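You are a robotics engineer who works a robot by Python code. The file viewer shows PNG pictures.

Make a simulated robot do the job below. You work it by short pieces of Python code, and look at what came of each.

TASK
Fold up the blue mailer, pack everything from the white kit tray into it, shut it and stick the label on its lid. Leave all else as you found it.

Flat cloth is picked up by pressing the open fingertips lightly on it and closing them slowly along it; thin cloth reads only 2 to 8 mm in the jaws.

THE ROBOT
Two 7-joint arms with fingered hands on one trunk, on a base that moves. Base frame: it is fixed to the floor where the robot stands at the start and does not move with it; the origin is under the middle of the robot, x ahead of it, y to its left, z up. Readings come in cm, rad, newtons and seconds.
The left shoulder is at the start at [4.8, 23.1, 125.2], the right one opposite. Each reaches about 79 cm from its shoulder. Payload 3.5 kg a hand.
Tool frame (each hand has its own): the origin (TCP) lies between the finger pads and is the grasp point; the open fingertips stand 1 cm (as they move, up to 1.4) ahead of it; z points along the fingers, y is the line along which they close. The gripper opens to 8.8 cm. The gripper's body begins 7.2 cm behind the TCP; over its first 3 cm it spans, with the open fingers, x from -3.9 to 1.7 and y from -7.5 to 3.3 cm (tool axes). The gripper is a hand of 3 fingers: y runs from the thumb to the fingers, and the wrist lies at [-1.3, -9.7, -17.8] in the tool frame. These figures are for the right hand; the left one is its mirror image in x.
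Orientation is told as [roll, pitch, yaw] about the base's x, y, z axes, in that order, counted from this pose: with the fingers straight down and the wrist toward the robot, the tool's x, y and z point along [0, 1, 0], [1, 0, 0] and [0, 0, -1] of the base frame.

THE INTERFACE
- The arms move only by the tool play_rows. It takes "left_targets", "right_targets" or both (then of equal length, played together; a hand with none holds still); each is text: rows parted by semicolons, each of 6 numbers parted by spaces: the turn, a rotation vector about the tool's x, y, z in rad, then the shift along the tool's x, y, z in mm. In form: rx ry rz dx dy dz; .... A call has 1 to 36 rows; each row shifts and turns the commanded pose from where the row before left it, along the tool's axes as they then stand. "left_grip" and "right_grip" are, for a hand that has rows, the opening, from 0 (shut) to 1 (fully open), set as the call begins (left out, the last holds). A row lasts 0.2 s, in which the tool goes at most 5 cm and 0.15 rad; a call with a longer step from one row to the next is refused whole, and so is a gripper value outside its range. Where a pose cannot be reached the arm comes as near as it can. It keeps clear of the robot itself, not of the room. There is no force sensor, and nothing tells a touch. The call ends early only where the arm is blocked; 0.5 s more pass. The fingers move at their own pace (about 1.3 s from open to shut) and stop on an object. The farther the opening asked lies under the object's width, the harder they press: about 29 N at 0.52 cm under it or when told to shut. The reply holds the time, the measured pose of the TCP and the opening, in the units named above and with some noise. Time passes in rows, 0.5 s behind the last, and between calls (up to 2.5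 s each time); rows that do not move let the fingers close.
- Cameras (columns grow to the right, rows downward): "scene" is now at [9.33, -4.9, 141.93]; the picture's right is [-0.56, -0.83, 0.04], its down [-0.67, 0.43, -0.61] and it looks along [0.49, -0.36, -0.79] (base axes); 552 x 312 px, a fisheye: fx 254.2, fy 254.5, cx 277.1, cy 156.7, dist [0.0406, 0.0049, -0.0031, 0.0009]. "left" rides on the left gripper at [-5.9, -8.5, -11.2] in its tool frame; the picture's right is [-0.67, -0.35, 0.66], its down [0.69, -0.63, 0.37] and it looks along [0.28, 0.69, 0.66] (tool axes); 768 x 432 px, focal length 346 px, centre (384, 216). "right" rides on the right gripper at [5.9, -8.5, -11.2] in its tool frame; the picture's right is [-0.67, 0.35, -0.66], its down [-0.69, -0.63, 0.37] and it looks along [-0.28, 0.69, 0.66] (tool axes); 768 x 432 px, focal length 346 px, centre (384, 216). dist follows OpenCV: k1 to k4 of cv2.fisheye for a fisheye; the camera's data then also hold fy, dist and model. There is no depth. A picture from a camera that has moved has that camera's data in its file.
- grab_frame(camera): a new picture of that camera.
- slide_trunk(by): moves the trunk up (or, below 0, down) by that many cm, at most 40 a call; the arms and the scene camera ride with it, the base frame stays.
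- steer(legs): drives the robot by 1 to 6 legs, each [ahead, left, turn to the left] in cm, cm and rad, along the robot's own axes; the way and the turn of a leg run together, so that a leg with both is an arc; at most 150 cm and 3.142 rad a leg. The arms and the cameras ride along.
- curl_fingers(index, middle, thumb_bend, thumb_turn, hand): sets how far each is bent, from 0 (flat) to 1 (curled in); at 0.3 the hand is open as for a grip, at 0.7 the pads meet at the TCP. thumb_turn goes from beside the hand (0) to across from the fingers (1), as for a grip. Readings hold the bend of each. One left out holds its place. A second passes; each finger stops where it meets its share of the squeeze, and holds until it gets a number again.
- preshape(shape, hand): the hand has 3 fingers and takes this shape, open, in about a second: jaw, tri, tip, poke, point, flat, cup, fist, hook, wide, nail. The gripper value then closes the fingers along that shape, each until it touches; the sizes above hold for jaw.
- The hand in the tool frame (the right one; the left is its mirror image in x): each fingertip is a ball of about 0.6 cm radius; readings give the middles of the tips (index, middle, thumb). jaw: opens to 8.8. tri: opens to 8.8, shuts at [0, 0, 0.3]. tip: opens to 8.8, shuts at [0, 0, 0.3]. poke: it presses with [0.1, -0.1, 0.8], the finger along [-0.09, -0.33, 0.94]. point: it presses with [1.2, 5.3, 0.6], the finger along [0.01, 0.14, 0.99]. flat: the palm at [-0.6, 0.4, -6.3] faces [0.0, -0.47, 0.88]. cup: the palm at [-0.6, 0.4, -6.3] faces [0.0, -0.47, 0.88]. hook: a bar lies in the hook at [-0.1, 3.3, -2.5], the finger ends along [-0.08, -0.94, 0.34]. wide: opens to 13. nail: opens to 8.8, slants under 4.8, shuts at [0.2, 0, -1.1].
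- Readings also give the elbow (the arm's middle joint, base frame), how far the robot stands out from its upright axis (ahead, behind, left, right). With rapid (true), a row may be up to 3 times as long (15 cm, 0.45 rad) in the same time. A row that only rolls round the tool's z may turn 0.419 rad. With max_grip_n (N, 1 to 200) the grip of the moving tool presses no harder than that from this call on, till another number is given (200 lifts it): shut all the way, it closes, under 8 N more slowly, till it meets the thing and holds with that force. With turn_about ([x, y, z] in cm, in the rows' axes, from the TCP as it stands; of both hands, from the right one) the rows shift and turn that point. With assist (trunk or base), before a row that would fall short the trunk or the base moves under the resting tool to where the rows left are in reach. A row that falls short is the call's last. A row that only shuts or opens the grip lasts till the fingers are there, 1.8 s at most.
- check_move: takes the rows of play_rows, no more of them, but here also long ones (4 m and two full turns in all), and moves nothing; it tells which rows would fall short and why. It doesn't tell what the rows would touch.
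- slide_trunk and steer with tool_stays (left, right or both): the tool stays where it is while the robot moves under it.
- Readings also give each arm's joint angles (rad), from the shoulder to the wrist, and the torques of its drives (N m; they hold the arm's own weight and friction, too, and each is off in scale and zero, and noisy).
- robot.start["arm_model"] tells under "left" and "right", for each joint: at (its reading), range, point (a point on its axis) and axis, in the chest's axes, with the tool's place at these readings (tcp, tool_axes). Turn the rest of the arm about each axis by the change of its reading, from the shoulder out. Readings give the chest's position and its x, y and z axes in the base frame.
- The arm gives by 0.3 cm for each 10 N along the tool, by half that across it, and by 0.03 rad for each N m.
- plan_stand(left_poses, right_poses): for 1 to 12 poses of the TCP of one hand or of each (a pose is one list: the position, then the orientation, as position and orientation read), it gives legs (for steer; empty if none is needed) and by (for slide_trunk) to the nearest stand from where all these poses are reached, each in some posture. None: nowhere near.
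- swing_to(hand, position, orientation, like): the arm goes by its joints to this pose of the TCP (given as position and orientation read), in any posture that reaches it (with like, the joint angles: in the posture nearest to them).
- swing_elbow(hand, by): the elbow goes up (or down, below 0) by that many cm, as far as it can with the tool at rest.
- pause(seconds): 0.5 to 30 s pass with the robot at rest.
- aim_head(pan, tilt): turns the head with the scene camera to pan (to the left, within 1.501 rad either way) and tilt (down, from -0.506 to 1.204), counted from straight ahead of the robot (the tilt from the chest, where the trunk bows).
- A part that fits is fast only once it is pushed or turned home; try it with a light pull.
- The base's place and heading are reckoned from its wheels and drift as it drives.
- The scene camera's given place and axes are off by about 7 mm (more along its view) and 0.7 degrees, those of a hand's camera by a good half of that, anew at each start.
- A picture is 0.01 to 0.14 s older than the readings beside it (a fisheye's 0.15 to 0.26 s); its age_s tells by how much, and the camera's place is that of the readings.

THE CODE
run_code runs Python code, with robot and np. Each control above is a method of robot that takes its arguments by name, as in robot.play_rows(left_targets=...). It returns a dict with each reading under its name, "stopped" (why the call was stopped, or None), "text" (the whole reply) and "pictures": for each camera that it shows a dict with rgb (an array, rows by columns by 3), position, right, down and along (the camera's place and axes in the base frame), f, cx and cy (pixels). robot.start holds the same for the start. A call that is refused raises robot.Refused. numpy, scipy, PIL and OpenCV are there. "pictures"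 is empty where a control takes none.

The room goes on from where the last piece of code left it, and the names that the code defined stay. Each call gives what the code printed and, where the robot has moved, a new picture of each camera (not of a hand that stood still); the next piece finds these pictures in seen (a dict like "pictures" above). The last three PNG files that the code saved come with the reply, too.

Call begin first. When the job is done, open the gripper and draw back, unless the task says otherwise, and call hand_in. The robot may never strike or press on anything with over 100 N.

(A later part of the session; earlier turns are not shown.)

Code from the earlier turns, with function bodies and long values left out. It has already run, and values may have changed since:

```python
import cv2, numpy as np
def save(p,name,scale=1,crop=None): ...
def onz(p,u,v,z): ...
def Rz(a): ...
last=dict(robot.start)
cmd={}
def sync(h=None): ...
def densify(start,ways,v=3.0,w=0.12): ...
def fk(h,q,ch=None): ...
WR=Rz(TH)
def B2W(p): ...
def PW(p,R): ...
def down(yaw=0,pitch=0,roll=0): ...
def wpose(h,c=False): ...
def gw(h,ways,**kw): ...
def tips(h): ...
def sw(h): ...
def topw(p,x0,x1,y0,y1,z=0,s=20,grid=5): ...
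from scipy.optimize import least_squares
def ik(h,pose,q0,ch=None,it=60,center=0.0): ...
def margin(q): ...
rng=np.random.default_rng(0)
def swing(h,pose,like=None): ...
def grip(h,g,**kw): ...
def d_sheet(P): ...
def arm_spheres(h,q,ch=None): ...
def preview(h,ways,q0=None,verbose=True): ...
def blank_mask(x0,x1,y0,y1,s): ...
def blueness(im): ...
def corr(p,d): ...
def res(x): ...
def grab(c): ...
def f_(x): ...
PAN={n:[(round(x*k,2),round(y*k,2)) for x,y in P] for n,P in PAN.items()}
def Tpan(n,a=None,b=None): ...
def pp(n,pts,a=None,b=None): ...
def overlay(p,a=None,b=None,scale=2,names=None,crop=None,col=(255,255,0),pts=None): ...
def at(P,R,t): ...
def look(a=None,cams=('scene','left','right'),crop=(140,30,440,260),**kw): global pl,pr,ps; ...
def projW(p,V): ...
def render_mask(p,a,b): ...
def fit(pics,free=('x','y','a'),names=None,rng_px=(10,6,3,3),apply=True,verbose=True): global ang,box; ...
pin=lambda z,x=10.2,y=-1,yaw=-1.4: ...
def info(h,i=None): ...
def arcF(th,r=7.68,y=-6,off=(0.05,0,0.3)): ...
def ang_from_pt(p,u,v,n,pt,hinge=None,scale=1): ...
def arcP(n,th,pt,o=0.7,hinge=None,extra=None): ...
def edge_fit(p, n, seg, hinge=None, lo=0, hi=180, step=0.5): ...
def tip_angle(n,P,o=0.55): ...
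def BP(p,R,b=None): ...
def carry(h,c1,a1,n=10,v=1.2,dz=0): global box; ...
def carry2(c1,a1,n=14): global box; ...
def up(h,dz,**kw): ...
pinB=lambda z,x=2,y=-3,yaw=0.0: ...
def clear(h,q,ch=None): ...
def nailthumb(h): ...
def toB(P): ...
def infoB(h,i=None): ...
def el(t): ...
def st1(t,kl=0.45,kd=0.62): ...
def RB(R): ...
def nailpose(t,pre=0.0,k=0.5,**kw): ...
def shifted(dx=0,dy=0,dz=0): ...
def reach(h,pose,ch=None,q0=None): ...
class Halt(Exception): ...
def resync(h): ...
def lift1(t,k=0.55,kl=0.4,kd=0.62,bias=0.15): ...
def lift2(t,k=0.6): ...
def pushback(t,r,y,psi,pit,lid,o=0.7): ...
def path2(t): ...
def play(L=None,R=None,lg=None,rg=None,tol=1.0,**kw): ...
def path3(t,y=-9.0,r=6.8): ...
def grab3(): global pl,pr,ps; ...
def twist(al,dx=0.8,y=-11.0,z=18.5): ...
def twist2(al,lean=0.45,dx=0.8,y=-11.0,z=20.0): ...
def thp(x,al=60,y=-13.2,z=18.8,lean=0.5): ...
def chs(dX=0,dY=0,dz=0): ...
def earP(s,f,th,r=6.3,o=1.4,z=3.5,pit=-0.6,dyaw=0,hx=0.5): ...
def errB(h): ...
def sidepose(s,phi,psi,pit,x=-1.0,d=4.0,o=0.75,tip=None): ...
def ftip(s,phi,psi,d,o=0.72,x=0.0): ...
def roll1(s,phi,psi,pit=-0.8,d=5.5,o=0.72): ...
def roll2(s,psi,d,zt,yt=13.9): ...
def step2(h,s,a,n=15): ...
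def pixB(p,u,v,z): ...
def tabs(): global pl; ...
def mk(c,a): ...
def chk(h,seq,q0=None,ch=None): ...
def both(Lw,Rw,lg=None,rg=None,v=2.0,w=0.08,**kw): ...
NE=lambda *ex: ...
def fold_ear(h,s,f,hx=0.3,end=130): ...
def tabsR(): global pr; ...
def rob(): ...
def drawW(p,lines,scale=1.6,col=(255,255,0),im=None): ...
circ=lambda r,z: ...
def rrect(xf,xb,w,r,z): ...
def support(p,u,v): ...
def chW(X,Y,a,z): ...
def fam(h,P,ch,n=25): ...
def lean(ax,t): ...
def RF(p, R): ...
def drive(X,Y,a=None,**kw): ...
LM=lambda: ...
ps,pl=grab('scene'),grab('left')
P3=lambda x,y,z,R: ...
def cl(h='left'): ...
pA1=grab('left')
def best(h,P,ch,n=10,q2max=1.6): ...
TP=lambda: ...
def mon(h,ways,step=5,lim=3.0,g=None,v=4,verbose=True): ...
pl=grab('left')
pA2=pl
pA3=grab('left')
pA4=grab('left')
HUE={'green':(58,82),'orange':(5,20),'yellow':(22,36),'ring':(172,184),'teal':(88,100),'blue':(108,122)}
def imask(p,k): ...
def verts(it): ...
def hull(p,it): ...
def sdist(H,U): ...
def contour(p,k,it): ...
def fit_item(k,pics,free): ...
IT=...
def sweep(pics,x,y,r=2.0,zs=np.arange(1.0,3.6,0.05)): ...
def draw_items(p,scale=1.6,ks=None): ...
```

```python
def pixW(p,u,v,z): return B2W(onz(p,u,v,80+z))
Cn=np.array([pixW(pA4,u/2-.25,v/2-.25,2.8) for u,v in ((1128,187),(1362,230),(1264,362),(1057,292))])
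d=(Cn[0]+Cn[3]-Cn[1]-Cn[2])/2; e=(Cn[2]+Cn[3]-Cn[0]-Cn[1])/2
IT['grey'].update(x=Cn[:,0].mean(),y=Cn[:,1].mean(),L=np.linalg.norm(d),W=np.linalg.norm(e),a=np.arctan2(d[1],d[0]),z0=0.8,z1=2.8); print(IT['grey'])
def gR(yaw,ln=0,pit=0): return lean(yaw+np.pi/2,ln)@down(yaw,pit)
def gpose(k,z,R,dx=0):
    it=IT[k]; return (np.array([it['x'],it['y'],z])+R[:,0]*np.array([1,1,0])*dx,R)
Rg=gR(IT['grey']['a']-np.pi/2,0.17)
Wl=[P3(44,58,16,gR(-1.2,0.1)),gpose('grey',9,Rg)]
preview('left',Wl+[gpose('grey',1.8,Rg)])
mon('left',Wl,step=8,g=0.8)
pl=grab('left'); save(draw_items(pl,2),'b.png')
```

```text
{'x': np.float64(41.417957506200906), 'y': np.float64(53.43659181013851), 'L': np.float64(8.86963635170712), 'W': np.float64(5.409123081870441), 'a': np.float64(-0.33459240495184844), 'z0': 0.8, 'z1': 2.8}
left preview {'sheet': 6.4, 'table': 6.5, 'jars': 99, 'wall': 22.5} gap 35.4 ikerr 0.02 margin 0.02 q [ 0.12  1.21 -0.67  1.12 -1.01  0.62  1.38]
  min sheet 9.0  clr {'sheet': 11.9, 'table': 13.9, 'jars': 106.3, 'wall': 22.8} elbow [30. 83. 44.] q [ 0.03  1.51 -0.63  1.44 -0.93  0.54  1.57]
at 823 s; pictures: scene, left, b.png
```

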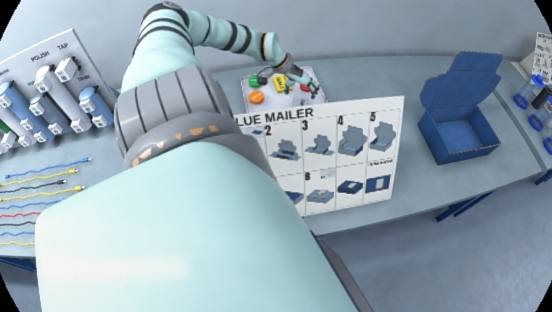

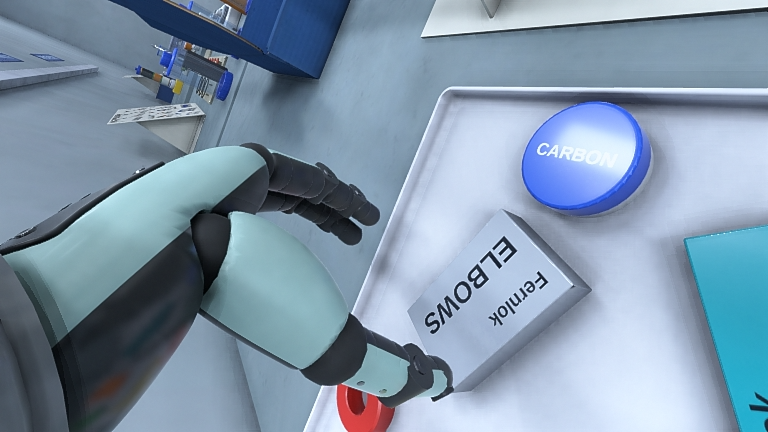

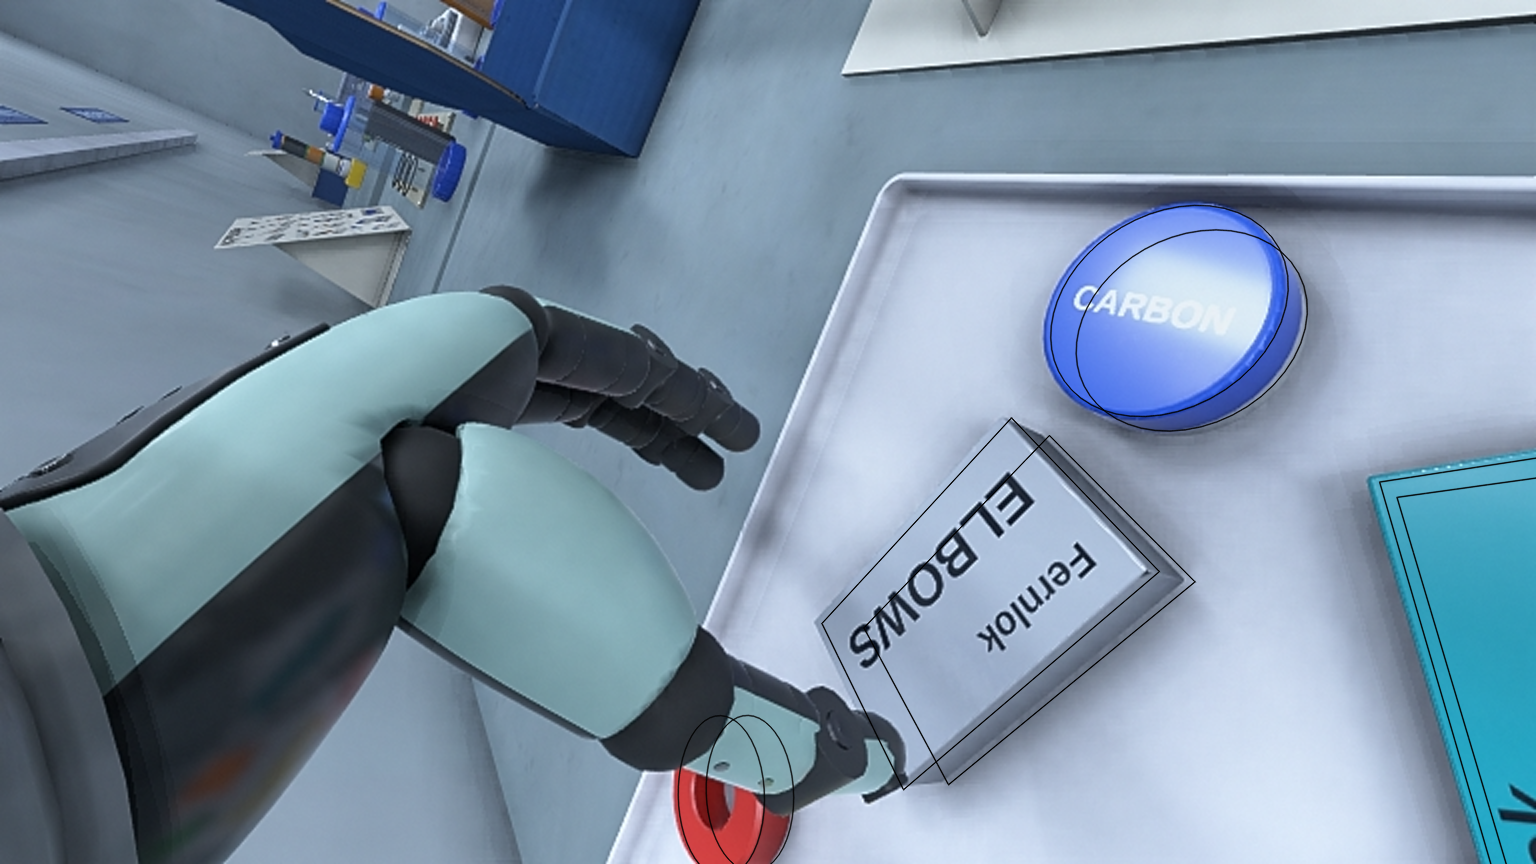

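```python
def errW(h='left'): return wpose(h)[0]-wpose(h,1)[0]
IT['grey']['x']+=0.1; IT['grey']['y']-=0.1
mon('left',[gpose('grey',4,Rg)],step=3,v=2.5)
for z in (2.8,2.3,2.0,1.8,1.6):
    gw('left',[gpose('grey',z,Rg)],v=0.6); e=errW(); print(z,e.round(2),tips('left')[:,2].round(2),last['left_joint torques'])
cl(); pl=grab('left'); save(draw_items(pl,1.6),'b.png')
```

```text
min sheet 8.1  clr {'sheet': 8.1, 'table': 8.8, 'jars': 106.2, 'wall': 22.5} elbow [30. 82. 39.] q [ 0.08  1.36 -0.66  1.29 -0.96  0.56  1.48]
2.8 [-0.06  0.06  0.12] [2.62 2.66 2.63] [3.99, 9.2, 5.33, -0.04, 0.14, -0.13, 0.08]
2.3 [-0.01 -0.01  0.06] [2.06 2.1  2.07] [4.2, 8.7, 5.11, 0.31, 0.2, -0.03, 0.01]
2.0 [-0.07  0.    0.05] [1.75 1.79 1.76] [4.61, 9.2, 4.88, 0.07, 0.12, -0.01, 0.04]
1.8 [-0.03 -0.07  0.1 ] [1.6  1.64 1.61] [4.86, 9.2, 4.51, 0.32, 0.13, -0.02, 0.09]
1.6 [ 0.02 -0.13  0.03] [1.33 1.37 1.34] [4.09, 9.46, 4.99, 0.13, 0.14, -0.07, 0.13]
  clr {'sheet': 6.1, 'table': 6.3, 'jars': 106.1, 'wall': 22.3} elbow [29. 81. 37.] q [ 0.11  1.27 -0.68  1.19 -0.96  0.59  1.41]
at 828 s; pictures: scene, left, b.png
```

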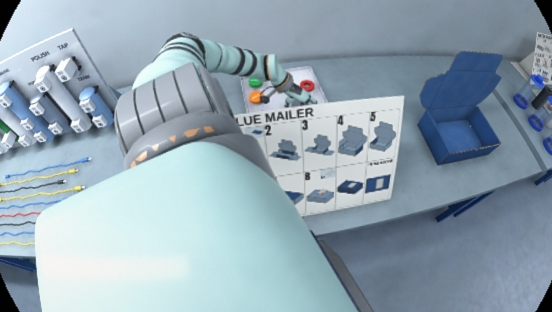

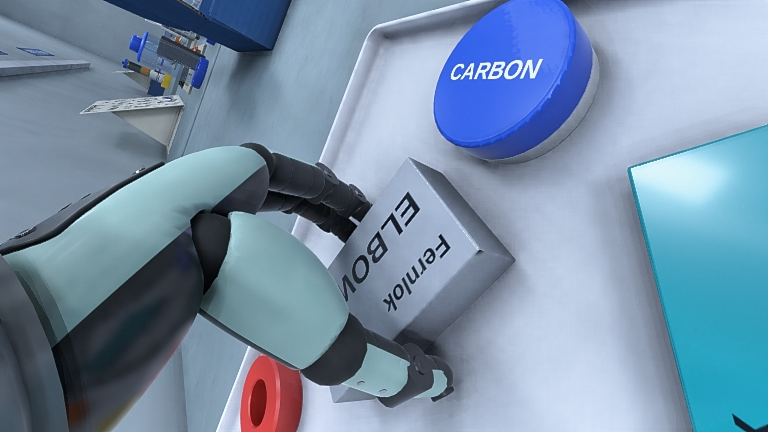

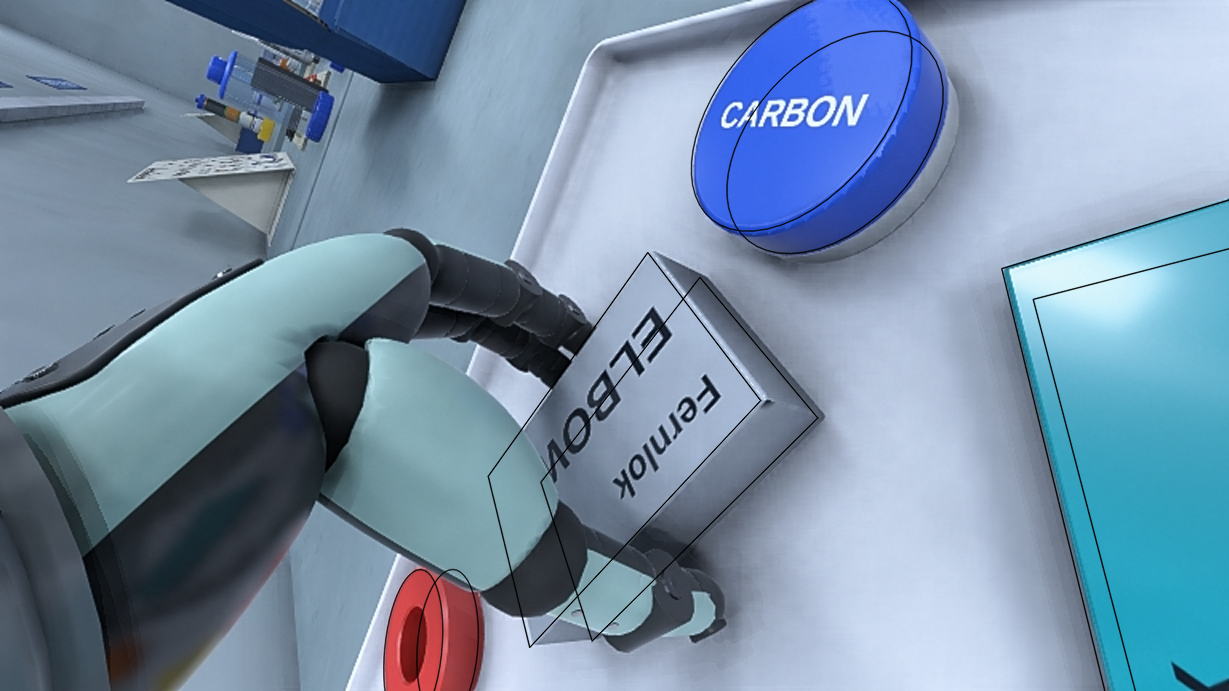

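```python
grip('left',0.0,max_grip_n=14); print(last['left_gripper_width'],last['left_bend'],errW().round(2)); 
held=dict(k='grey',z=wpose('left')[0][2],R=Rg,a=IT['grey']['a'])
up('left',1.5,v=0.7); A=grab('left')['rgb']
mon('left',[gpose('grey',14,Rg)],step=6,v=3); print(last['left_gripper_width'])
save(np.vstack([A,grab('left')['rgb']]),'b.png')
```

```text
5.07 [0.48, 0.47, 0.46, 0.99] [ 0.04 -0.11  0.04]
  min sheet 11.4  clr {'sheet': 14.3, 'table': 18.8, 'jars': 106.3, 'wall': 22.3} elbow [30. 83. 48.] q [-0.    1.65 -0.59  1.53 -0.84  0.56  1.59]
4.8
at 832 s; pictures: scene, left, b.png
```

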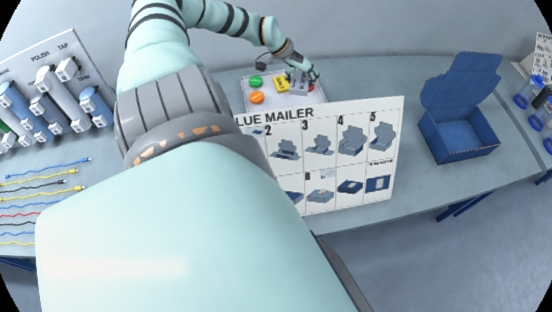

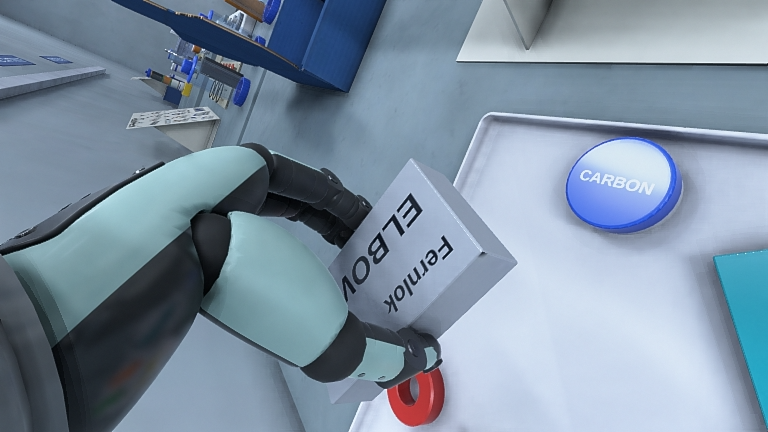

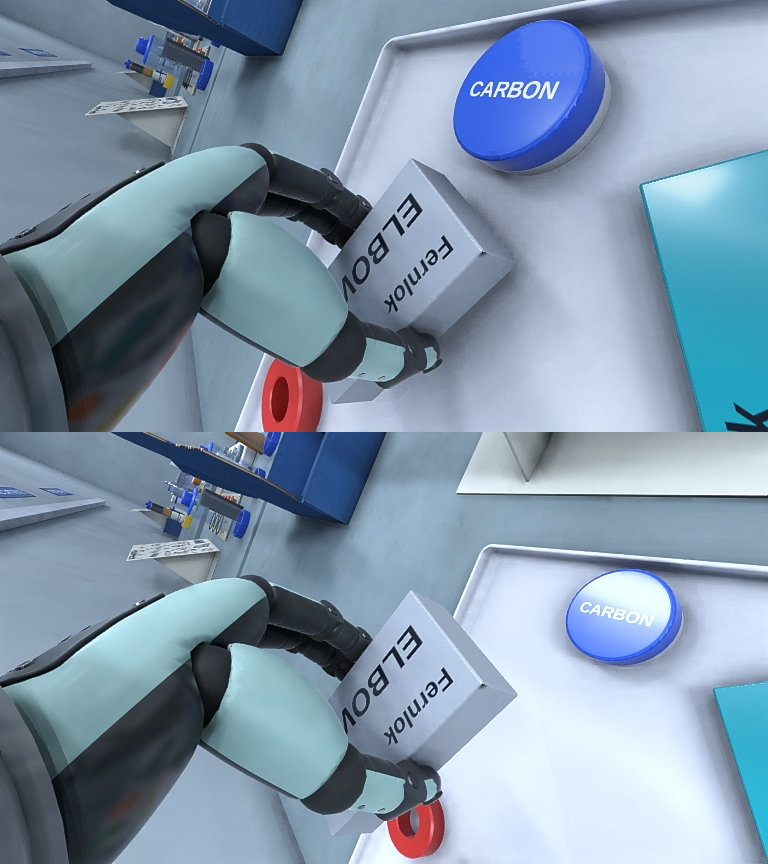

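```python
def yawR(R,yaw):
    y=R[:,1]; return Rz(yaw-np.arctan2(y[1],y[0]))@R
NB=[n for n in PAN if n not in('bearR','fearR','innerR','bearL','fearL','innerL')]
def to_box(R,YB=24):
    mon('left',[P3(38,46,27,yawR(R,-1.4)),P3(33,40,35,yawR(R,-1.3))],step=8)
    mon('left',[P3(22,33,36,yawR(R,-1.3))],step=8)
    drive(-22.5,YB,-1.25)
    p,_=wpose('left',1)
    mon('left',[BP([-1,-4,30],yawR(R,-1.45)),BP([-1,2,17],yawR(R,-np.pi/2))],step=12)
def locate():
    global ps,pl
    ps,pl=grab('scene'),grab('left')
    fit([pl],free=('x','y','a'),names=NB,rng_px=(14,10,6,3,3))
    save(overlay(pl,scale=1.6),'b.png')
to_box(Rg); locate(); save(overlay(ps,scale=2.6),'a.png')
```

```text
min sheet 7.7  clr {'sheet': 11.5, 'table': 37.5, 'jars': 95.1, 'wall': 33.7} elbow [31. 76. 44.] q [ 0.42  1.34 -0.09  1.93 -2.57  1.65  3.03]
Traceback (most recent call last):
  File "code152", line 15, in <module>
    to_box(Rg); locate(); save(overlay(ps,scale=2.6),'a.png')
    ~~~~~~^^^^
  File "code152", line 6, in to_box
    mon('left',[P3(22,33,36,yawR(R,-1.3))],step=8)
    ~~~^^^^^^^^^^^^^^^^^^^^^^^^^^^^^^^^^^^^^^^^^^^
  File "code146", line 10, in mon
    play(**({'L':P[i:i+n],'lg':g} if h=='left' else {'R':P[i:i+n],'rg':g})); g=None
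    ~~~~^^^^^^^^^^^^^^^^^^^^^^^^^^^^^^^^^^^^^^^^^^^^^^^^^^^^^^^^^^^^^^^^^^^
  File "code76", line 23, in play
    raise Halt(str(r['stopped'])+str(odd))
Halt: None['left hand out of reach, approached as far as the arm can: row 1 (row 1: joint 5, 7 at its end (1 is at the shoulder); short by 2.1 cm and 0.0 rad)']
at 841 s; pictures: scene, left
```

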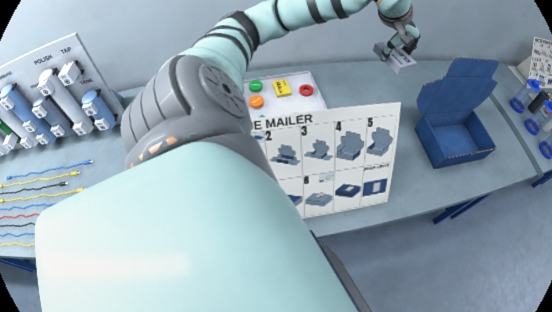

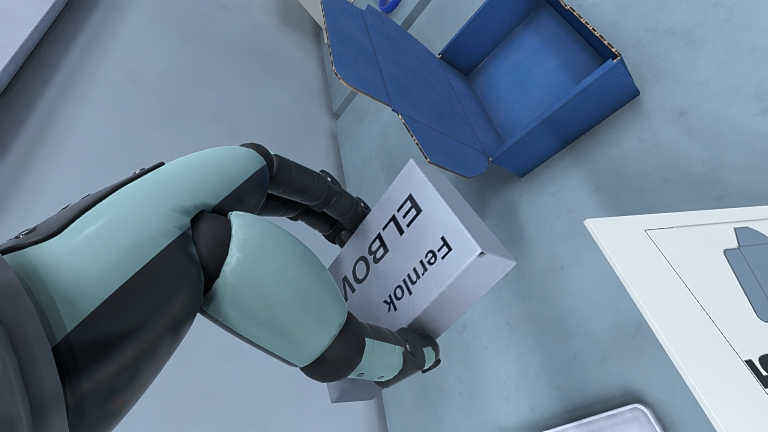

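```python
sync('left'); sw('left')
def fkW(h,q,ch=None):
    P,Q,_,_=fk(h,np.array(q),ch); return B2W(P),WR.T@Q
def jpath(h,qs,n=8,show=True):
    mn={}; P=[]
    for a,b in zip(qs[:-1],qs[1:]):
        for t in np.linspace(0,1,n+1):
            q=np.array(a)+(np.array(b)-np.array(a))*t; p,R=fkW(h,q); P.append(np.r_[p,R[2,2]])
            c=clear(h,q); c['tcp_sheet']=round(float(d_sheet(p)[0]),1)
            for k,v in c.items(): mn[k]=min(mn.get(k,999),float(v))
    if show: print(mn); print(np.array(P)[::2].round(1).tolist())
    return mn
def qswing(h,q):
    r=swing(h,fkW(h,q),like=q); qa=np.array(last[h+'_joint angles'])
    if np.abs(qa-q).max()>0.25: print('posture differs',qa.round(2),np.round(q,2))
    if r['stopped']: raise Halt(r['stopped'])
qc=np.array(last['left_joint angles'])
q1=qc.copy(); q1[4]=-2.3; q1[6]=2.6; q1[5]=0.1
q2=q1.copy(); q2[4]+=np.pi; q2[6]-=np.pi; q2[5]=-0.1
qT,ep,er,_=ik('left',PW(*P3(22,33,36,yawR(Rg,-1.3))),[1.32,1.47,-1.23,2.0,1.53,-1.29,1.4]); print(qT.round(2),ep)
jpath('left',[qc,q1,q2,qT])
```

```text
left W [26.46 35.74 35.75] rpy [ 0.169  0.002 -1.306] err [0. 0. 0.] ang 0.0 w 4.72 bend [0.49, 0.49, 0.49, 1.0] q [ 0.64  1.14 -0.24  1.98 -2.85  1.92  3.02]
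[ 1.36  1.42 -1.25  2.01  1.5  -1.41  1.33] 0.000797282399676474
{'sheet': 10.0, 'table': 35.5, 'jars': 86.2, 'wall': 34.2, 'tcp_sheet': 8.5}
[[26.6, 35.8, 36.0, -1.0], [26.0, 30.6, 39.7, -0.9], [23.6, 26.5, 45.0, -0.7], [20.4, 24.7, 51.6, -0.4], [17.2, 25.8, 58.8, 0.0], [16.6, 26.0, 59.1, 0.0], [16.4, 26.4, 60.0, 0.1], [17.1, 26.3, 60.5, 0.1], [17.7, 25.9, 59.7, 0.1], [17.6, 25.8, 59.0, 0.1], [14.1, 23.4, 51.4, -0.4], [14.0, 24.4, 44.2, -0.8], [17.0, 27.9, 38.8, -1.0], [22.0, 33.0, 36.0, -1.0]]
at 841 s; pictures: none, as the robot has not moved
```

```python
for q in (q1,q2,qT): qswing('left',q); sw('left')
drive(-22.5,24,-1.25)
mon('left',[BP([-1,-4,30],yawR(Rg,-1.45)),BP([-1,2,17],yawR(Rg,-np.pi/2))],step=12)
locate(); save(overlay(ps,scale=2.6),'a.png')
```

```text
Traceback (most recent call last):
  File "code154", line 1, in <module>
    for q in (q1,q2,qT): qswing('left',q); sw('left')
                         ~~~~~~^^^^^^^^^^
  File "code153", line 14, in qswing
    r=swing(h,fkW(h,q),like=q); qa=np.array(last[h+'_joint angles'])
  File "code19", line 5, in swing
    r=upd(robot.swing_to(**a));
          ~~~~~~~~~~~~~~^^^^^
Refused: it found no way there; nothing moved
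at 841 s; pictures: scene
```

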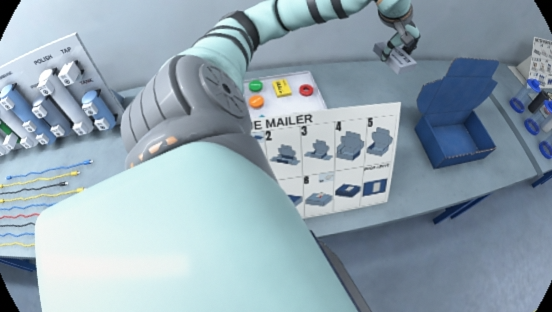

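```python
mon('left',[P3(33,40,35,yawR(Rg,-1.55))],step=8)
qc=np.array(last['left_joint angles'])
q1=qc.copy(); q1[5]=0.25
q2=q1.copy(); q2[4]+=np.pi; q2[6]-=np.pi; q2[5]=-0.25
jpath('left',[qc,q1,q2,qT])
try:
    for q in (q1,q2,qT): qswing('left',q); sw('left')
except robot.Refused as e: print('refused',e,q.round(2))
```

```text
min sheet 8.8  clr {'sheet': 8.8, 'table': 34.0, 'jars': 95.2, 'wall': 34.4} elbow [30. 75. 40.] q [ 0.37  1.18  0.07  1.87 -2.53  1.71  2.63]
{'sheet': 8.8, 'table': 34.0, 'jars': 86.3, 'wall': 33.8, 'tcp_sheet': 8.3}
[[33.0, 40.2, 35.1, -1.0], [35.6, 35.7, 39.0, -0.9], [36.8, 32.3, 44.3, -0.7], [36.2, 30.4, 50.5, -0.4], [34.1, 30.1, 56.6, -0.0], [32.5, 30.1, 57.1, 0.0], [31.3, 30.6, 59.4, 0.2], [33.0, 31.2, 60.7, 0.2], [35.0, 30.9, 59.1, 0.2], [35.1, 30.5, 57.4, 0.1], [27.3, 25.3, 51.2, -0.4], [22.0, 24.8, 44.7, -0.7], [20.4, 27.8, 39.2, -0.9], [22.1, 33.1, 35.8, -1.0]]
left W [34.11 30.02 56.68] rpy [ 1.523 -0.6   -2.509] err [-0.03 -0.12  0.06] ang 0.004 w 4.61 bend [0.49, 0.49, 0.5, 1.0] q [ 0.37  1.14  0.11  1.87 -2.39  0.29  2.44]
refused it found no way there; nothing moved [ 0.37  1.18  0.07  1.87  0.61 -0.25 -0.51]
at 844 s; pictures: scene, left
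```

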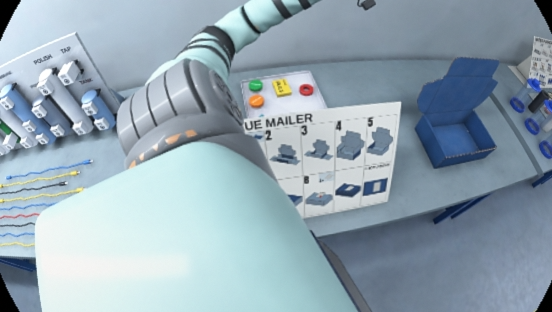

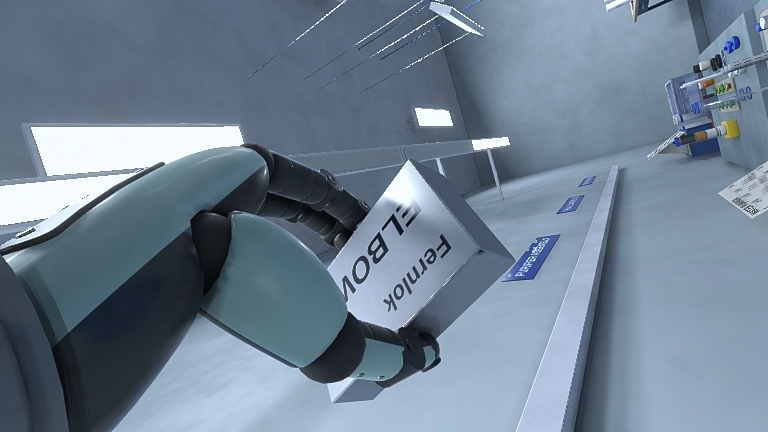

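```python
qc=np.array(last['left_joint angles'])
jpath('left',[qc,qT],n=16)
q3=np.array([0.8,1.35,-0.6,1.9,0.3,-0.5,0.3]); jpath('left',[qc,q3,qT])
for tgt in (q3,qT):
    try: qswing('left',tgt); sw('left')
    except robot.Refused as e: print('refused',e,tgt.round(2)); break
```

```text
{'sheet': 8.0, 'table': 33.1, 'jars': 86.4, 'wall': 33.9, 'tcp_sheet': 8.3}
[[34.2, 30.4, 56.8, -0.0], [26.2, 28.0, 59.2, -0.0], [21.5, 26.9, 61.5, 0.0], [19.8, 25.5, 62.4, -0.0], [20.3, 23.5, 60.8, -0.1], [21.5, 21.9, 56.1, -0.4], [22.6, 22.5, 49.2, -0.7], [22.9, 26.2, 41.7, -0.9], [22.0, 33.1, 35.8, -1.0]]
{'sheet': 8.0, 'table': 33.1, 'jars': 86.0, 'wall': 33.5, 'tcp_sheet': 8.3}
[[34.2, 30.4, 56.8, -0.0], [27.3, 28.0, 58.3, 0.1], [24.9, 26.4, 59.2, 0.1], [25.9, 24.5, 57.0, 0.0], [27.4, 23.5, 50.7, -0.2], [26.7, 23.4, 48.7, -0.4], [25.3, 24.2, 44.5, -0.7], [23.8, 26.7, 40.4, -0.9], [22.6, 30.7, 37.0, -1.0]]
refused it found no way there; nothing moved [ 0.8   1.35 -0.6   1.9   0.3  -0.5   0.3 ]
at 844 s; pictures: scene
```

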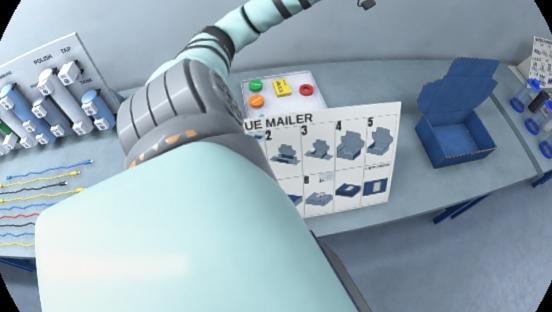

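```python
qc=np.array(last['left_joint angles'])
qa=qc.copy(); qa[:4]=[0.6,1.35,-0.4,1.85]; qa[5]=0.35
steps=[]
for d in (0.0,0.8,1.6,2.4):
    q=qa.copy(); q[4]+=d; q[6]-=d; steps.append(q)
jpath('left',[qc]+steps)
for tgt in steps:
    try: qswing('left',tgt); sw('left')
    except robot.Refused as e: print('refused',e,tgt.round(2)); break
```

```text
{'sheet': 8.0, 'table': 33.1, 'jars': 89.4, 'wall': 33.4, 'tcp_sheet': 20.6}
[[34.2, 30.4, 56.8, -0.0], [32.2, 28.3, 54.8, -0.1], [30.7, 26.9, 52.4, -0.1], [29.8, 26.0, 50.0, -0.2], [29.6, 25.6, 47.4, -0.2], [29.1, 25.6, 47.1, -0.3], [28.0, 25.7, 46.6, -0.3], [26.9, 25.8, 46.3, -0.3], [25.7, 25.9, 46.3, -0.3], [25.1, 26.0, 46.3, -0.3], [24.0, 26.1, 46.6, -0.3], [22.9, 26.2, 47.2, -0.2], [22.0, 26.4, 47.9, -0.2], [21.2, 26.6, 48.8, -0.2], [20.9, 26.6, 49.3, -0.1], [20.4, 26.8, 50.4, -0.1], [20.2, 26.9, 51.6, -0.0], [20.2, 27.0, 52.8, 0.0]]
left W [29.47 25.49 47.25] rpy [ 1.319 -0.233 -2.503] err [-0.13 -0.09 -0.12] ang 0.003 w 4.57 bend [0.49, 0.49, 0.51, 1.0] q [ 0.63  1.4  -0.46  1.86 -2.45  0.3   2.57]
left W [25.07 25.95 46.07] rpy [ 1.285 -0.186 -2.723] err [-0.02 -0.01 -0.08] ang 0.002 w 4.57 bend [0.49, 0.49, 0.51, 1.0] q [ 0.66  1.43 -0.55  1.86 -1.43  0.22  1.6 ]
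left W [21.04 26.61 49.51] rpy [ 1.396 -0.243 -2.946] err [-0.03  0.02 -0.05] ang 0.004 w 4.65 bend [0.49, 0.49, 0.49, 1.0] q [ 0.6   1.36 -0.4   1.85 -0.78  0.35  0.84]
left W [20.06 26.98 53.97] rpy [ 1.613 -0.344 -3.064] err [-0.08 -0.04 -0.05] ang 0.004 w 4.65 bend [0.49, 0.49, 0.49, 1.0] q [ 0.59  1.34 -0.38  1.85 -0.05  0.36  0.1 ]
at 850 s; pictures: scene, left
```

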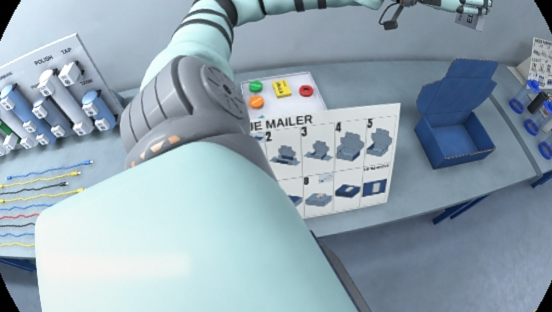

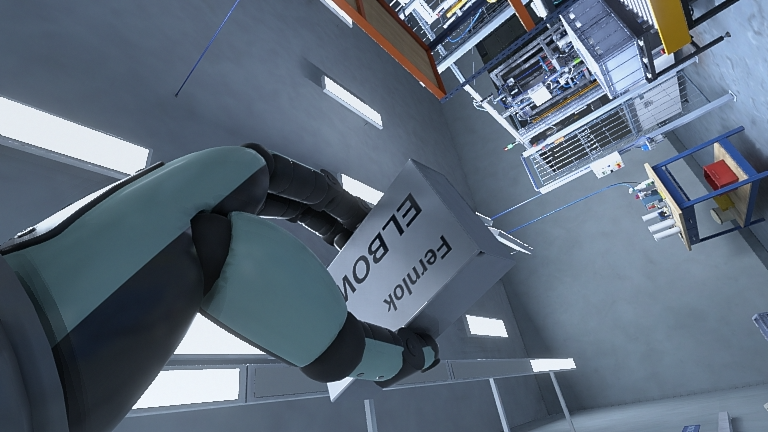

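```python
qc=np.array(last['left_joint angles'])
steps=[np.array([0.8,1.38,-0.65,1.9,0.45,-0.45,0.3]),np.array([1.1,1.4,-0.95,1.95,1.1,-0.95,0.8]),qT]
jpath('left',[qc]+steps)
for tgt in steps: qswing('left',tgt); sw('left')
drive(-22.5,24,-1.25)
mon('left',[BP([-1,-4,30],yawR(Rg,-1.45)),BP([-1,2,17],yawR(Rg,-np.pi/2))],step=12)
locate(); save(overlay(ps,scale=2.6),'a.png')
```

```text
{'sheet': 13.5, 'table': 39.8, 'jars': 86.4, 'wall': 33.4, 'tcp_sheet': 8.8}
[[20.4, 27.2, 54.1, 0.0], [21.9, 25.6, 53.3, -0.0], [23.4, 24.5, 51.9, -0.1], [25.1, 23.9, 50.1, -0.2], [26.7, 23.9, 48.0, -0.4], [26.3, 23.9, 47.1, -0.4], [25.5, 24.1, 45.4, -0.6], [24.6, 24.7, 43.6, -0.7], [23.6, 25.8, 41.8, -0.8], [23.1, 26.5, 40.9, -0.9], [22.6, 27.9, 39.5, -0.9], [22.3, 29.4, 38.2, -1.0], [22.1, 31.2, 37.1, -1.0], [22.0, 33.1, 36.3, -1.0]]
left W [26.62 23.86 47.96] rpy [ 1.179 -0.417 -2.39 ] err [-0.05 -0.02  0.  ] ang 0.004 w 4.65 bend [0.49, 0.49, 0.49, 1.0] q [ 0.79  1.39 -0.65  1.9   0.42 -0.44  0.32]
left W [23.13 26.6  41.2 ] rpy [ 0.384 -0.35  -1.761] err [ 0.   -0.    0.09] ang 0.005 w 4.64 bend [0.49, 0.49, 0.49, 1.0] q [ 1.03  1.38 -0.89  1.95  1.08 -0.96  0.78]
left W [21.86 33.21 37.63] rpy [ 0.17  -0.01  -1.301] err [-0.11 -0.1   0.11] ang 0.004 w 4.63 bend [0.49, 0.49, 0.49, 1.0] q [ 1.28  1.41 -1.18  2.02  1.48 -1.42  1.33]
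drive None [-23.033  23.786  -1.243] dt 3.4
  min sheet 15.5  clr {'sheet': 15.5, 'table': 22.0, 'jars': 52.8, 'wall': 34.0} elbow [31. 31. 50.] q [ 0.65  1.54 -1.27  2.25  0.59 -0.85  1.31]
fit [20.65 -1.92] -0.009 {} n 51 med 0.14
at 861 s; pictures: scene, right, left, b.png, a.png
```

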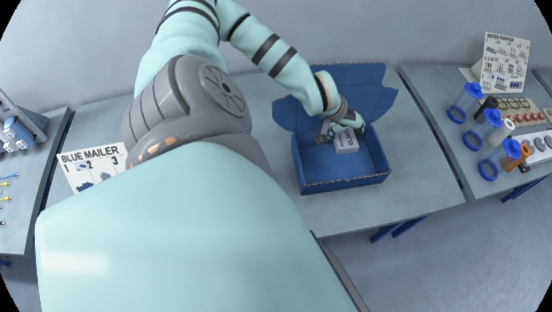

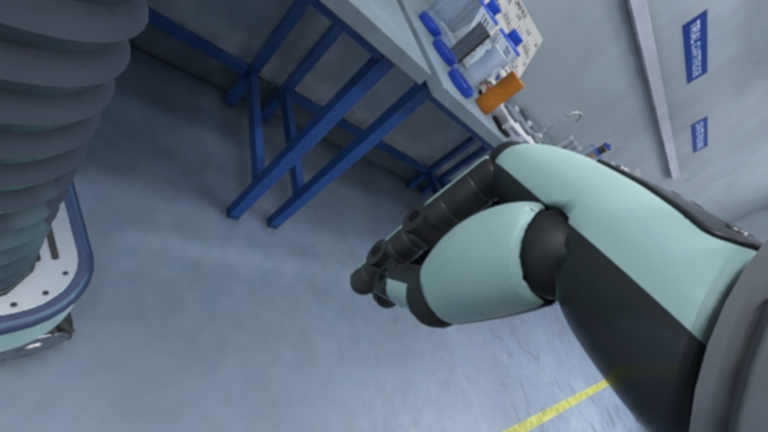

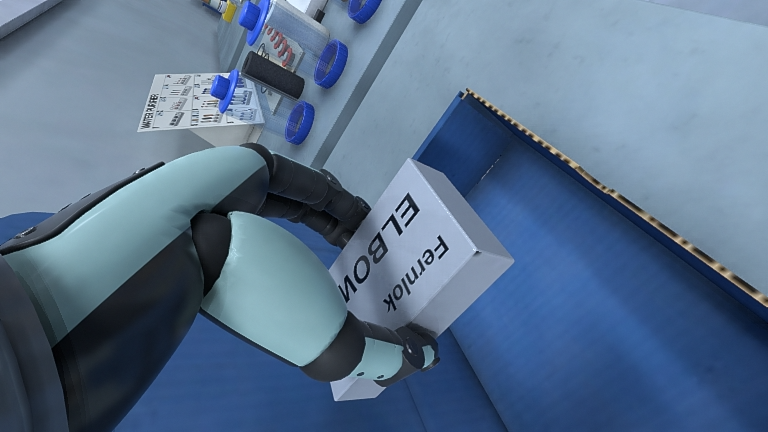

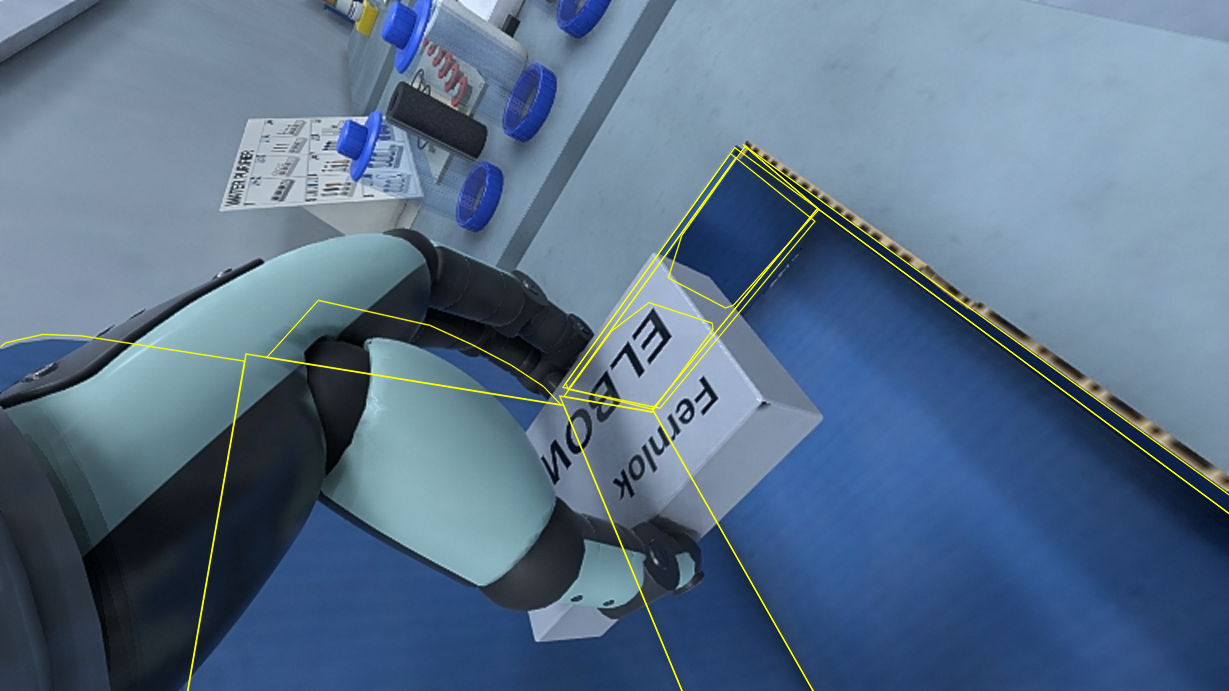

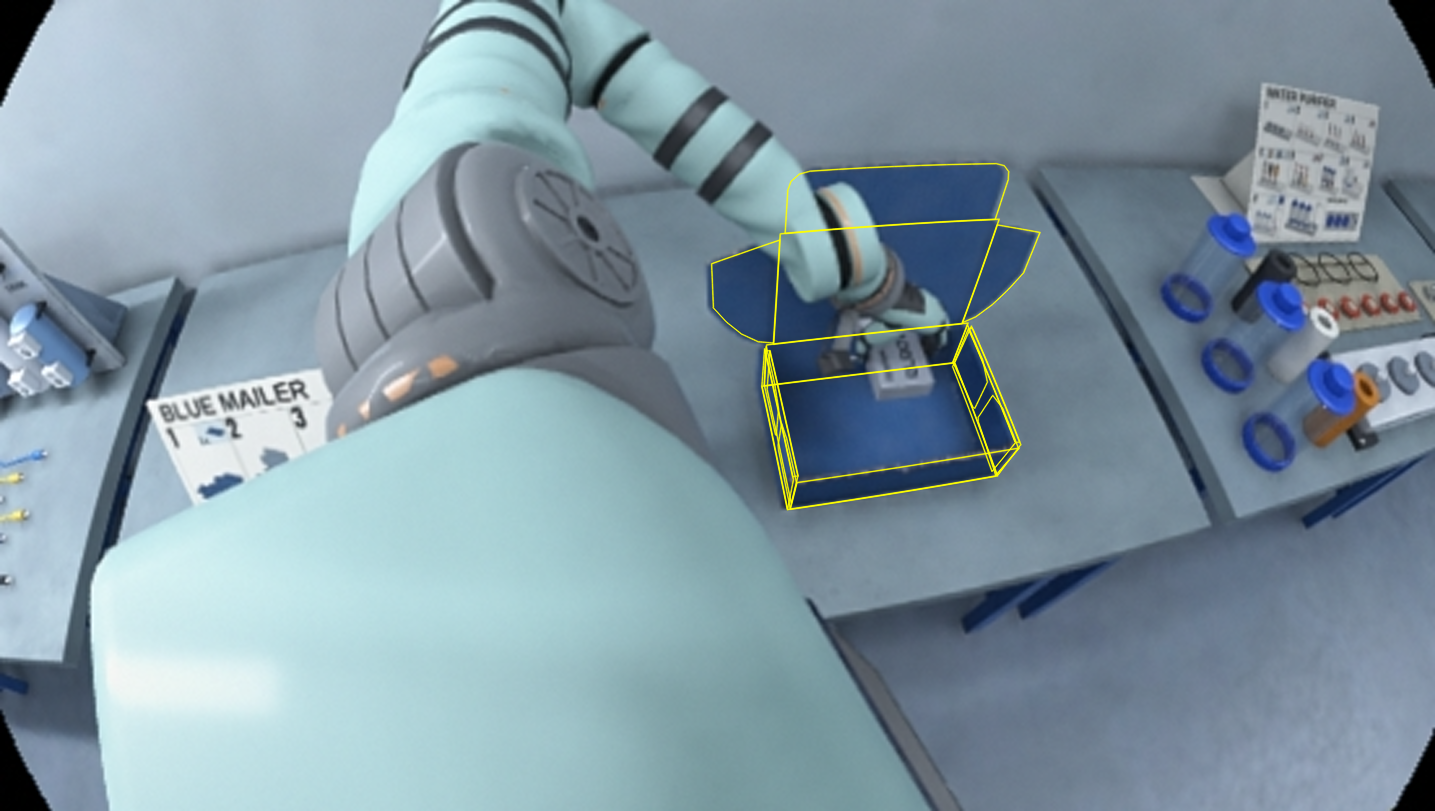

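```python
def lidgap(h='left',q=None):
    q=np.array(last[h+'_joint angles']) if q is None else q
    S=arm_spheres(h,q); P=[]
    for n in ('lid','tuck','dustL','dustR'):
        V=np.array(PAN[n]); V=np.vstack([np.linspace(V[i],V[(i+1)%len(V)],8) for i in range(len(V))]); P.append(pp(n,np.vstack([V,(V+V.mean(0))/2])))
    P=np.vstack(P); return round(float((np.linalg.norm(S[:,None,:3]-P[None],axis=2)-S[:,3][:,None]).min()),1)
def place(R,x,y,z,gopen,yaw=-np.pi/2):
    Rp=yawR(R,yaw)
    mon('left',[BP([x,y,11],Rp)],step=12,v=3); print('lid gap',lidgap())
    gw('left',[BP([x,y,z+2.4],Rp)],v=2); print('lid gap',lidgap(),errB('left').round(2))
    for dz in (1.6,0.8,0.3,0.0):
        gw('left',[BP([x,y,z+dz],Rp)],v=0.6); e=errB('left'); print(dz,e.round(2),end='; ')
        if e[2]>0.33: print('touch'); break
    A=grab('left')['rgb']
    grip('left',gopen); print('open',last['left_gripper_width'])
    up('left',3,v=1); 
    mon('left',[BP([x,y,11],Rp),BP([-1,3,17],Rp)],step=12,v=3)
    save(np.vstack([A,grab('left')['rgb']]),'c.png')
place(Rg,3.3,0.1,1.4,0.70)
```

```text
min sheet 13.8  clr {'sheet': 13.8, 'table': 15.8, 'jars': 50.6, 'wall': 34.3} elbow [31. 29. 46.] q [ 0.6   1.41 -1.29  1.96  0.5  -0.66  1.21]
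lid gap 2.8
lid gap 2.6 [-0.02 -0.29  0.09]
1.6 [ 0.06 -0.24  0.03]; 0.8 [-0.26 -0.11  0.06]; 0.3 [-0.05 -0.09  0.12]; 0.0 [-0.05 -0.09  0.24]; open 6.24
  min sheet 13.8  clr {'sheet': 14.8, 'table': 22.0, 'jars': 53.6, 'wall': 34.1} elbow [31. 32. 50.] q [ 0.56  1.55 -1.18  2.27  0.59 -0.87  1.3 ]
at 870 s; pictures: scene, left, c.png
```

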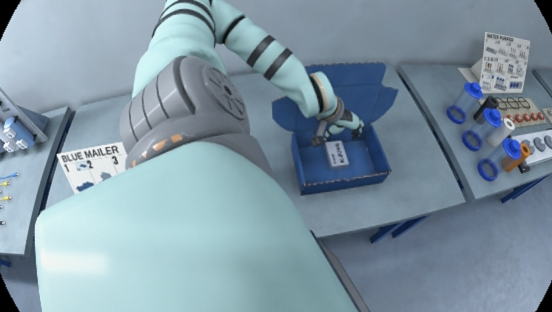

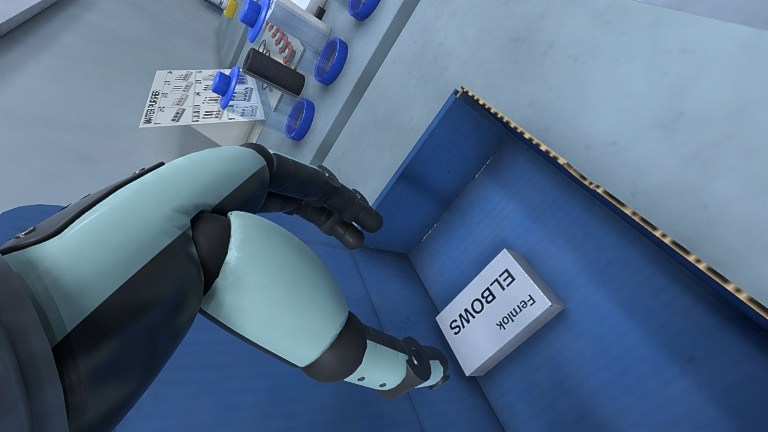

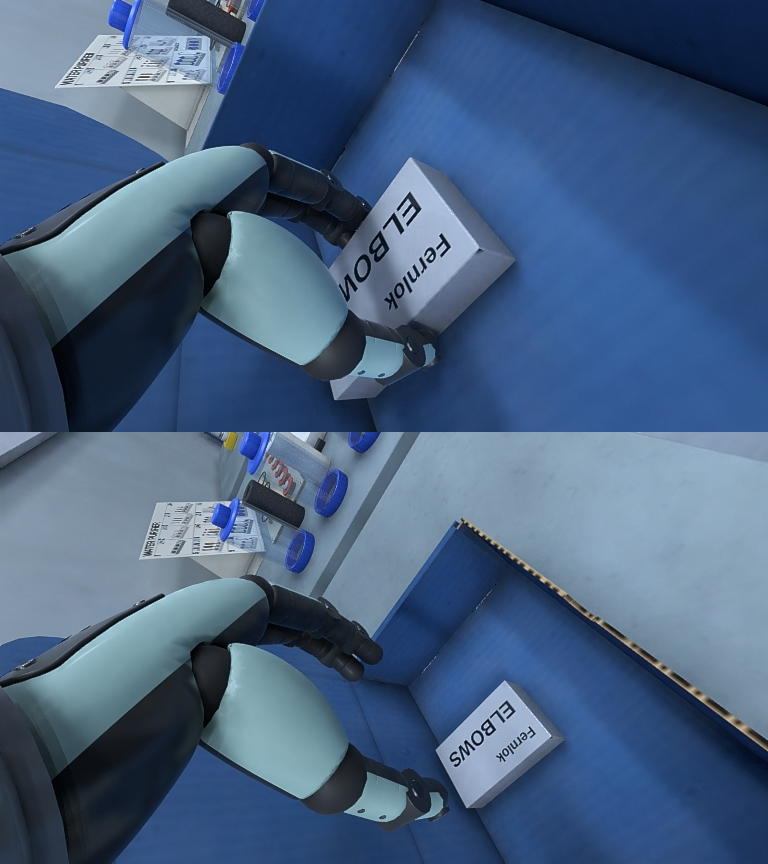

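```python
def famq(P,n=40,ch=None):
    out=[]
    for i in range(n):
        q0=np.array([rng.uniform(0.0,1.8),rng.uniform(0.8,2.0),rng.uniform(-2.3,-0.6),1.2,rng.uniform(-1,2.6),rng.uniform(-1.2,0.6),rng.uniform(-1.5,2.2)])
        q,ep,er,pts=ik('left',PW(*P),q0,ch,it=50)
        if ep<0.1 and er<0.01 and margin(q)>0.12: out.append((q,float(clear('left',q,ch)['sheet'])))
    return out
def plan_pick(hover,grasp,q_from,ch=None):
    best=None
    for q,c in famq(hover,50,ch):
        qg=q; mg=margin(q); cm=c; ok=True
        for t in np.linspace(0,1,5)[1:]:
            qg,ep,er,_=ik('left',PW(hover[0]+(grasp[0]-hover[0])*t,grasp[1]),qg,ch,it=20); ok&=ep<0.1; mg=min(mg,margin(qg)); cm=min(cm,float(clear('left',qg,ch)['sheet']))
        if not ok: continue
        cost=-min(cm,10)-12*min(mg,0.45)+1.0*np.linalg.norm(q-q_from)
        if best is None or cost<best[0]: best=(cost,q,qg,mg,cm)
    if best is None: print('no plan'); return None
    print('hover q',best[1].round(2),'grasp q',best[2].round(2),'margin',round(best[3],2),'sheet',best[4]); return best[1]
def subdiv(qs,mx=0.9):
    out=[]
    for a,b in zip(qs[:-1],qs[1:]):
        n=max(1,int(np.ceil(np.abs(b-a).max()/mx))); out+=[a+(b-a)*t for t in np.linspace(0,1,n+1)[1:]]
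    return out
def route(q_a,q_h,Rh):
    # via point beyond the sheet, kept near the joint-space midpoint
    ya=np.arctan2(Rh[1,1],Rh[0,1]); ph=fkW('left',q_h)[0]
    via=P3(38,0.5*(33+ph[1]),31,yawR(Rh,0.5*(ya-1.3)))
    qv,ep,er,_=ik('left',PW(*via),0.55*q_a+0.45*q_h,it=60)
    return qv
GR={'yellow':gR(IT['yellow']['a']-np.pi/2,0.45),'green':gR(-1.1,0.33),'ring':gR(-0.35,0,-0.05),'orange':gR(-0.45),'blue':gR(-1.57),'teal':gR(IT['teal']['a']-np.pi/2,0.17)}
def from_box(R):
    mon('left',[BP([-1,-4,30],yawR(R,-1.45)),BP([1,-11,36],gR(-1.3,0.1))],step=14)
    drive(-22,70,-1.25)
from_box(Rg); sw('left')
qc=np.array(last['left_joint angles'])
for k,R in GR.items():
    print(k,end=' '); qh=plan_pick(gpose(k,10,R),gpose(k,1.6,R),qc)
    if qh is not None: qv=route(qc,qh,R); print('   via',qv.round(2),jpath('left',[qc,qv,qh],show=False))
```

```text
min sheet 20.0  clr {'sheet': 21.1, 'table': 40.9, 'jars': 45.9, 'wall': 34.6} elbow [30. 22. 54.] q [ 1.14  1.41 -1.03  2.    1.49 -1.37  1.25]
drive None [-20.786  69.94   -1.257] dt 3.3
left W [22.83 32.62 35.91] rpy [ 0.101 -0.001 -1.326] err [0. 0. 0.] ang 0.0 w 6.24 bend [0.42, 0.42, 0.41, 0.99] q [ 1.14  1.41 -1.03  2.    1.49 -1.37  1.25]
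yellow hover q [ 0.75  1.49 -1.83  1.15  1.32  0.27 -0.03] grasp q [ 0.64  1.18 -1.92  0.74  1.22  0.44  0.13] margin 0.64 sheet 9.4
   via [ 1.06  1.83 -1.37  2.08  1.07 -0.93  0.95] {'sheet': 8.8, 'table': 14.1, 'jars': 88.3, 'wall': 16.3, 'tcp_sheet': 8.7}
green hover q [ 0.58  1.58 -1.75  1.13  1.4   0.23  0.24] grasp q [ 0.5   1.26 -1.86  0.73  1.27  0.37  0.44] margin 0.7 sheet 9.8
   via [ 0.96  1.96 -1.32  2.15  1.13 -0.89  1.1 ] {'sheet': 10.0, 'table': 14.4, 'jars': 88.3, 'wall': 12.4, 'tcp_sheet': 8.7}
ring hover q [ 0.97  1.32 -1.84  1.16  0.92 -0.55  1.96] grasp q [ 0.82  1.05 -1.85  0.76  0.91 -0.37  1.95] margin 0.71 sheet 9.1
   via [ 1.12  1.71 -1.35  1.9   1.27 -1.    1.49] {'sheet': 11.6, 'table': 14.9, 'jars': 88.3, 'wall': 14.9, 'tcp_sheet': 8.6}
orange hover q [-0.26  1.63 -0.68  1.56  0.47 -0.43  1.97] grasp q [-0.13  1.35 -0.74  1.29  0.37 -0.39  1.84] margin 0.89 sheet 10.0
   via [ 0.44  2.03 -0.84  2.07  1.31 -0.72  1.33] {'sheet': 11.9, 'table': 14.8, 'jars': 88.3, 'wall': 18.0, 'tcp_sheet': 8.4}
blue hover q [ 0.22  1.63 -1.1   1.81  0.75 -0.05  0.68] grasp q [ 0.2   1.38 -1.13  1.55  0.67  0.01  0.61] margin 0.7 sheet 5.9
   via [ 0.8   1.82 -1.09  1.78  1.95 -0.66  0.16] {'sheet': 5.9, 'table': 14.8, 'jars': 88.3, 'wall': 27.5, 'tcp_sheet': 7.8}
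teal hover q [ 0.24  1.76 -1.37  2.   -0.05 -0.71  2.27] grasp q [ 0.2   1.5  -1.38  1.73 -0.17 -0.72  2.32] margin 0.52 sheet 4.3
   via [ 0.83  1.96 -1.17  2.07  1.29 -0.8   1.06] {'sheet': 4.3, 'table': 14.7, 'jars': 88.3, 'wall': 28.5, 'tcp_sheet': 8.6}
at 876 s; pictures: scene, right, left
```

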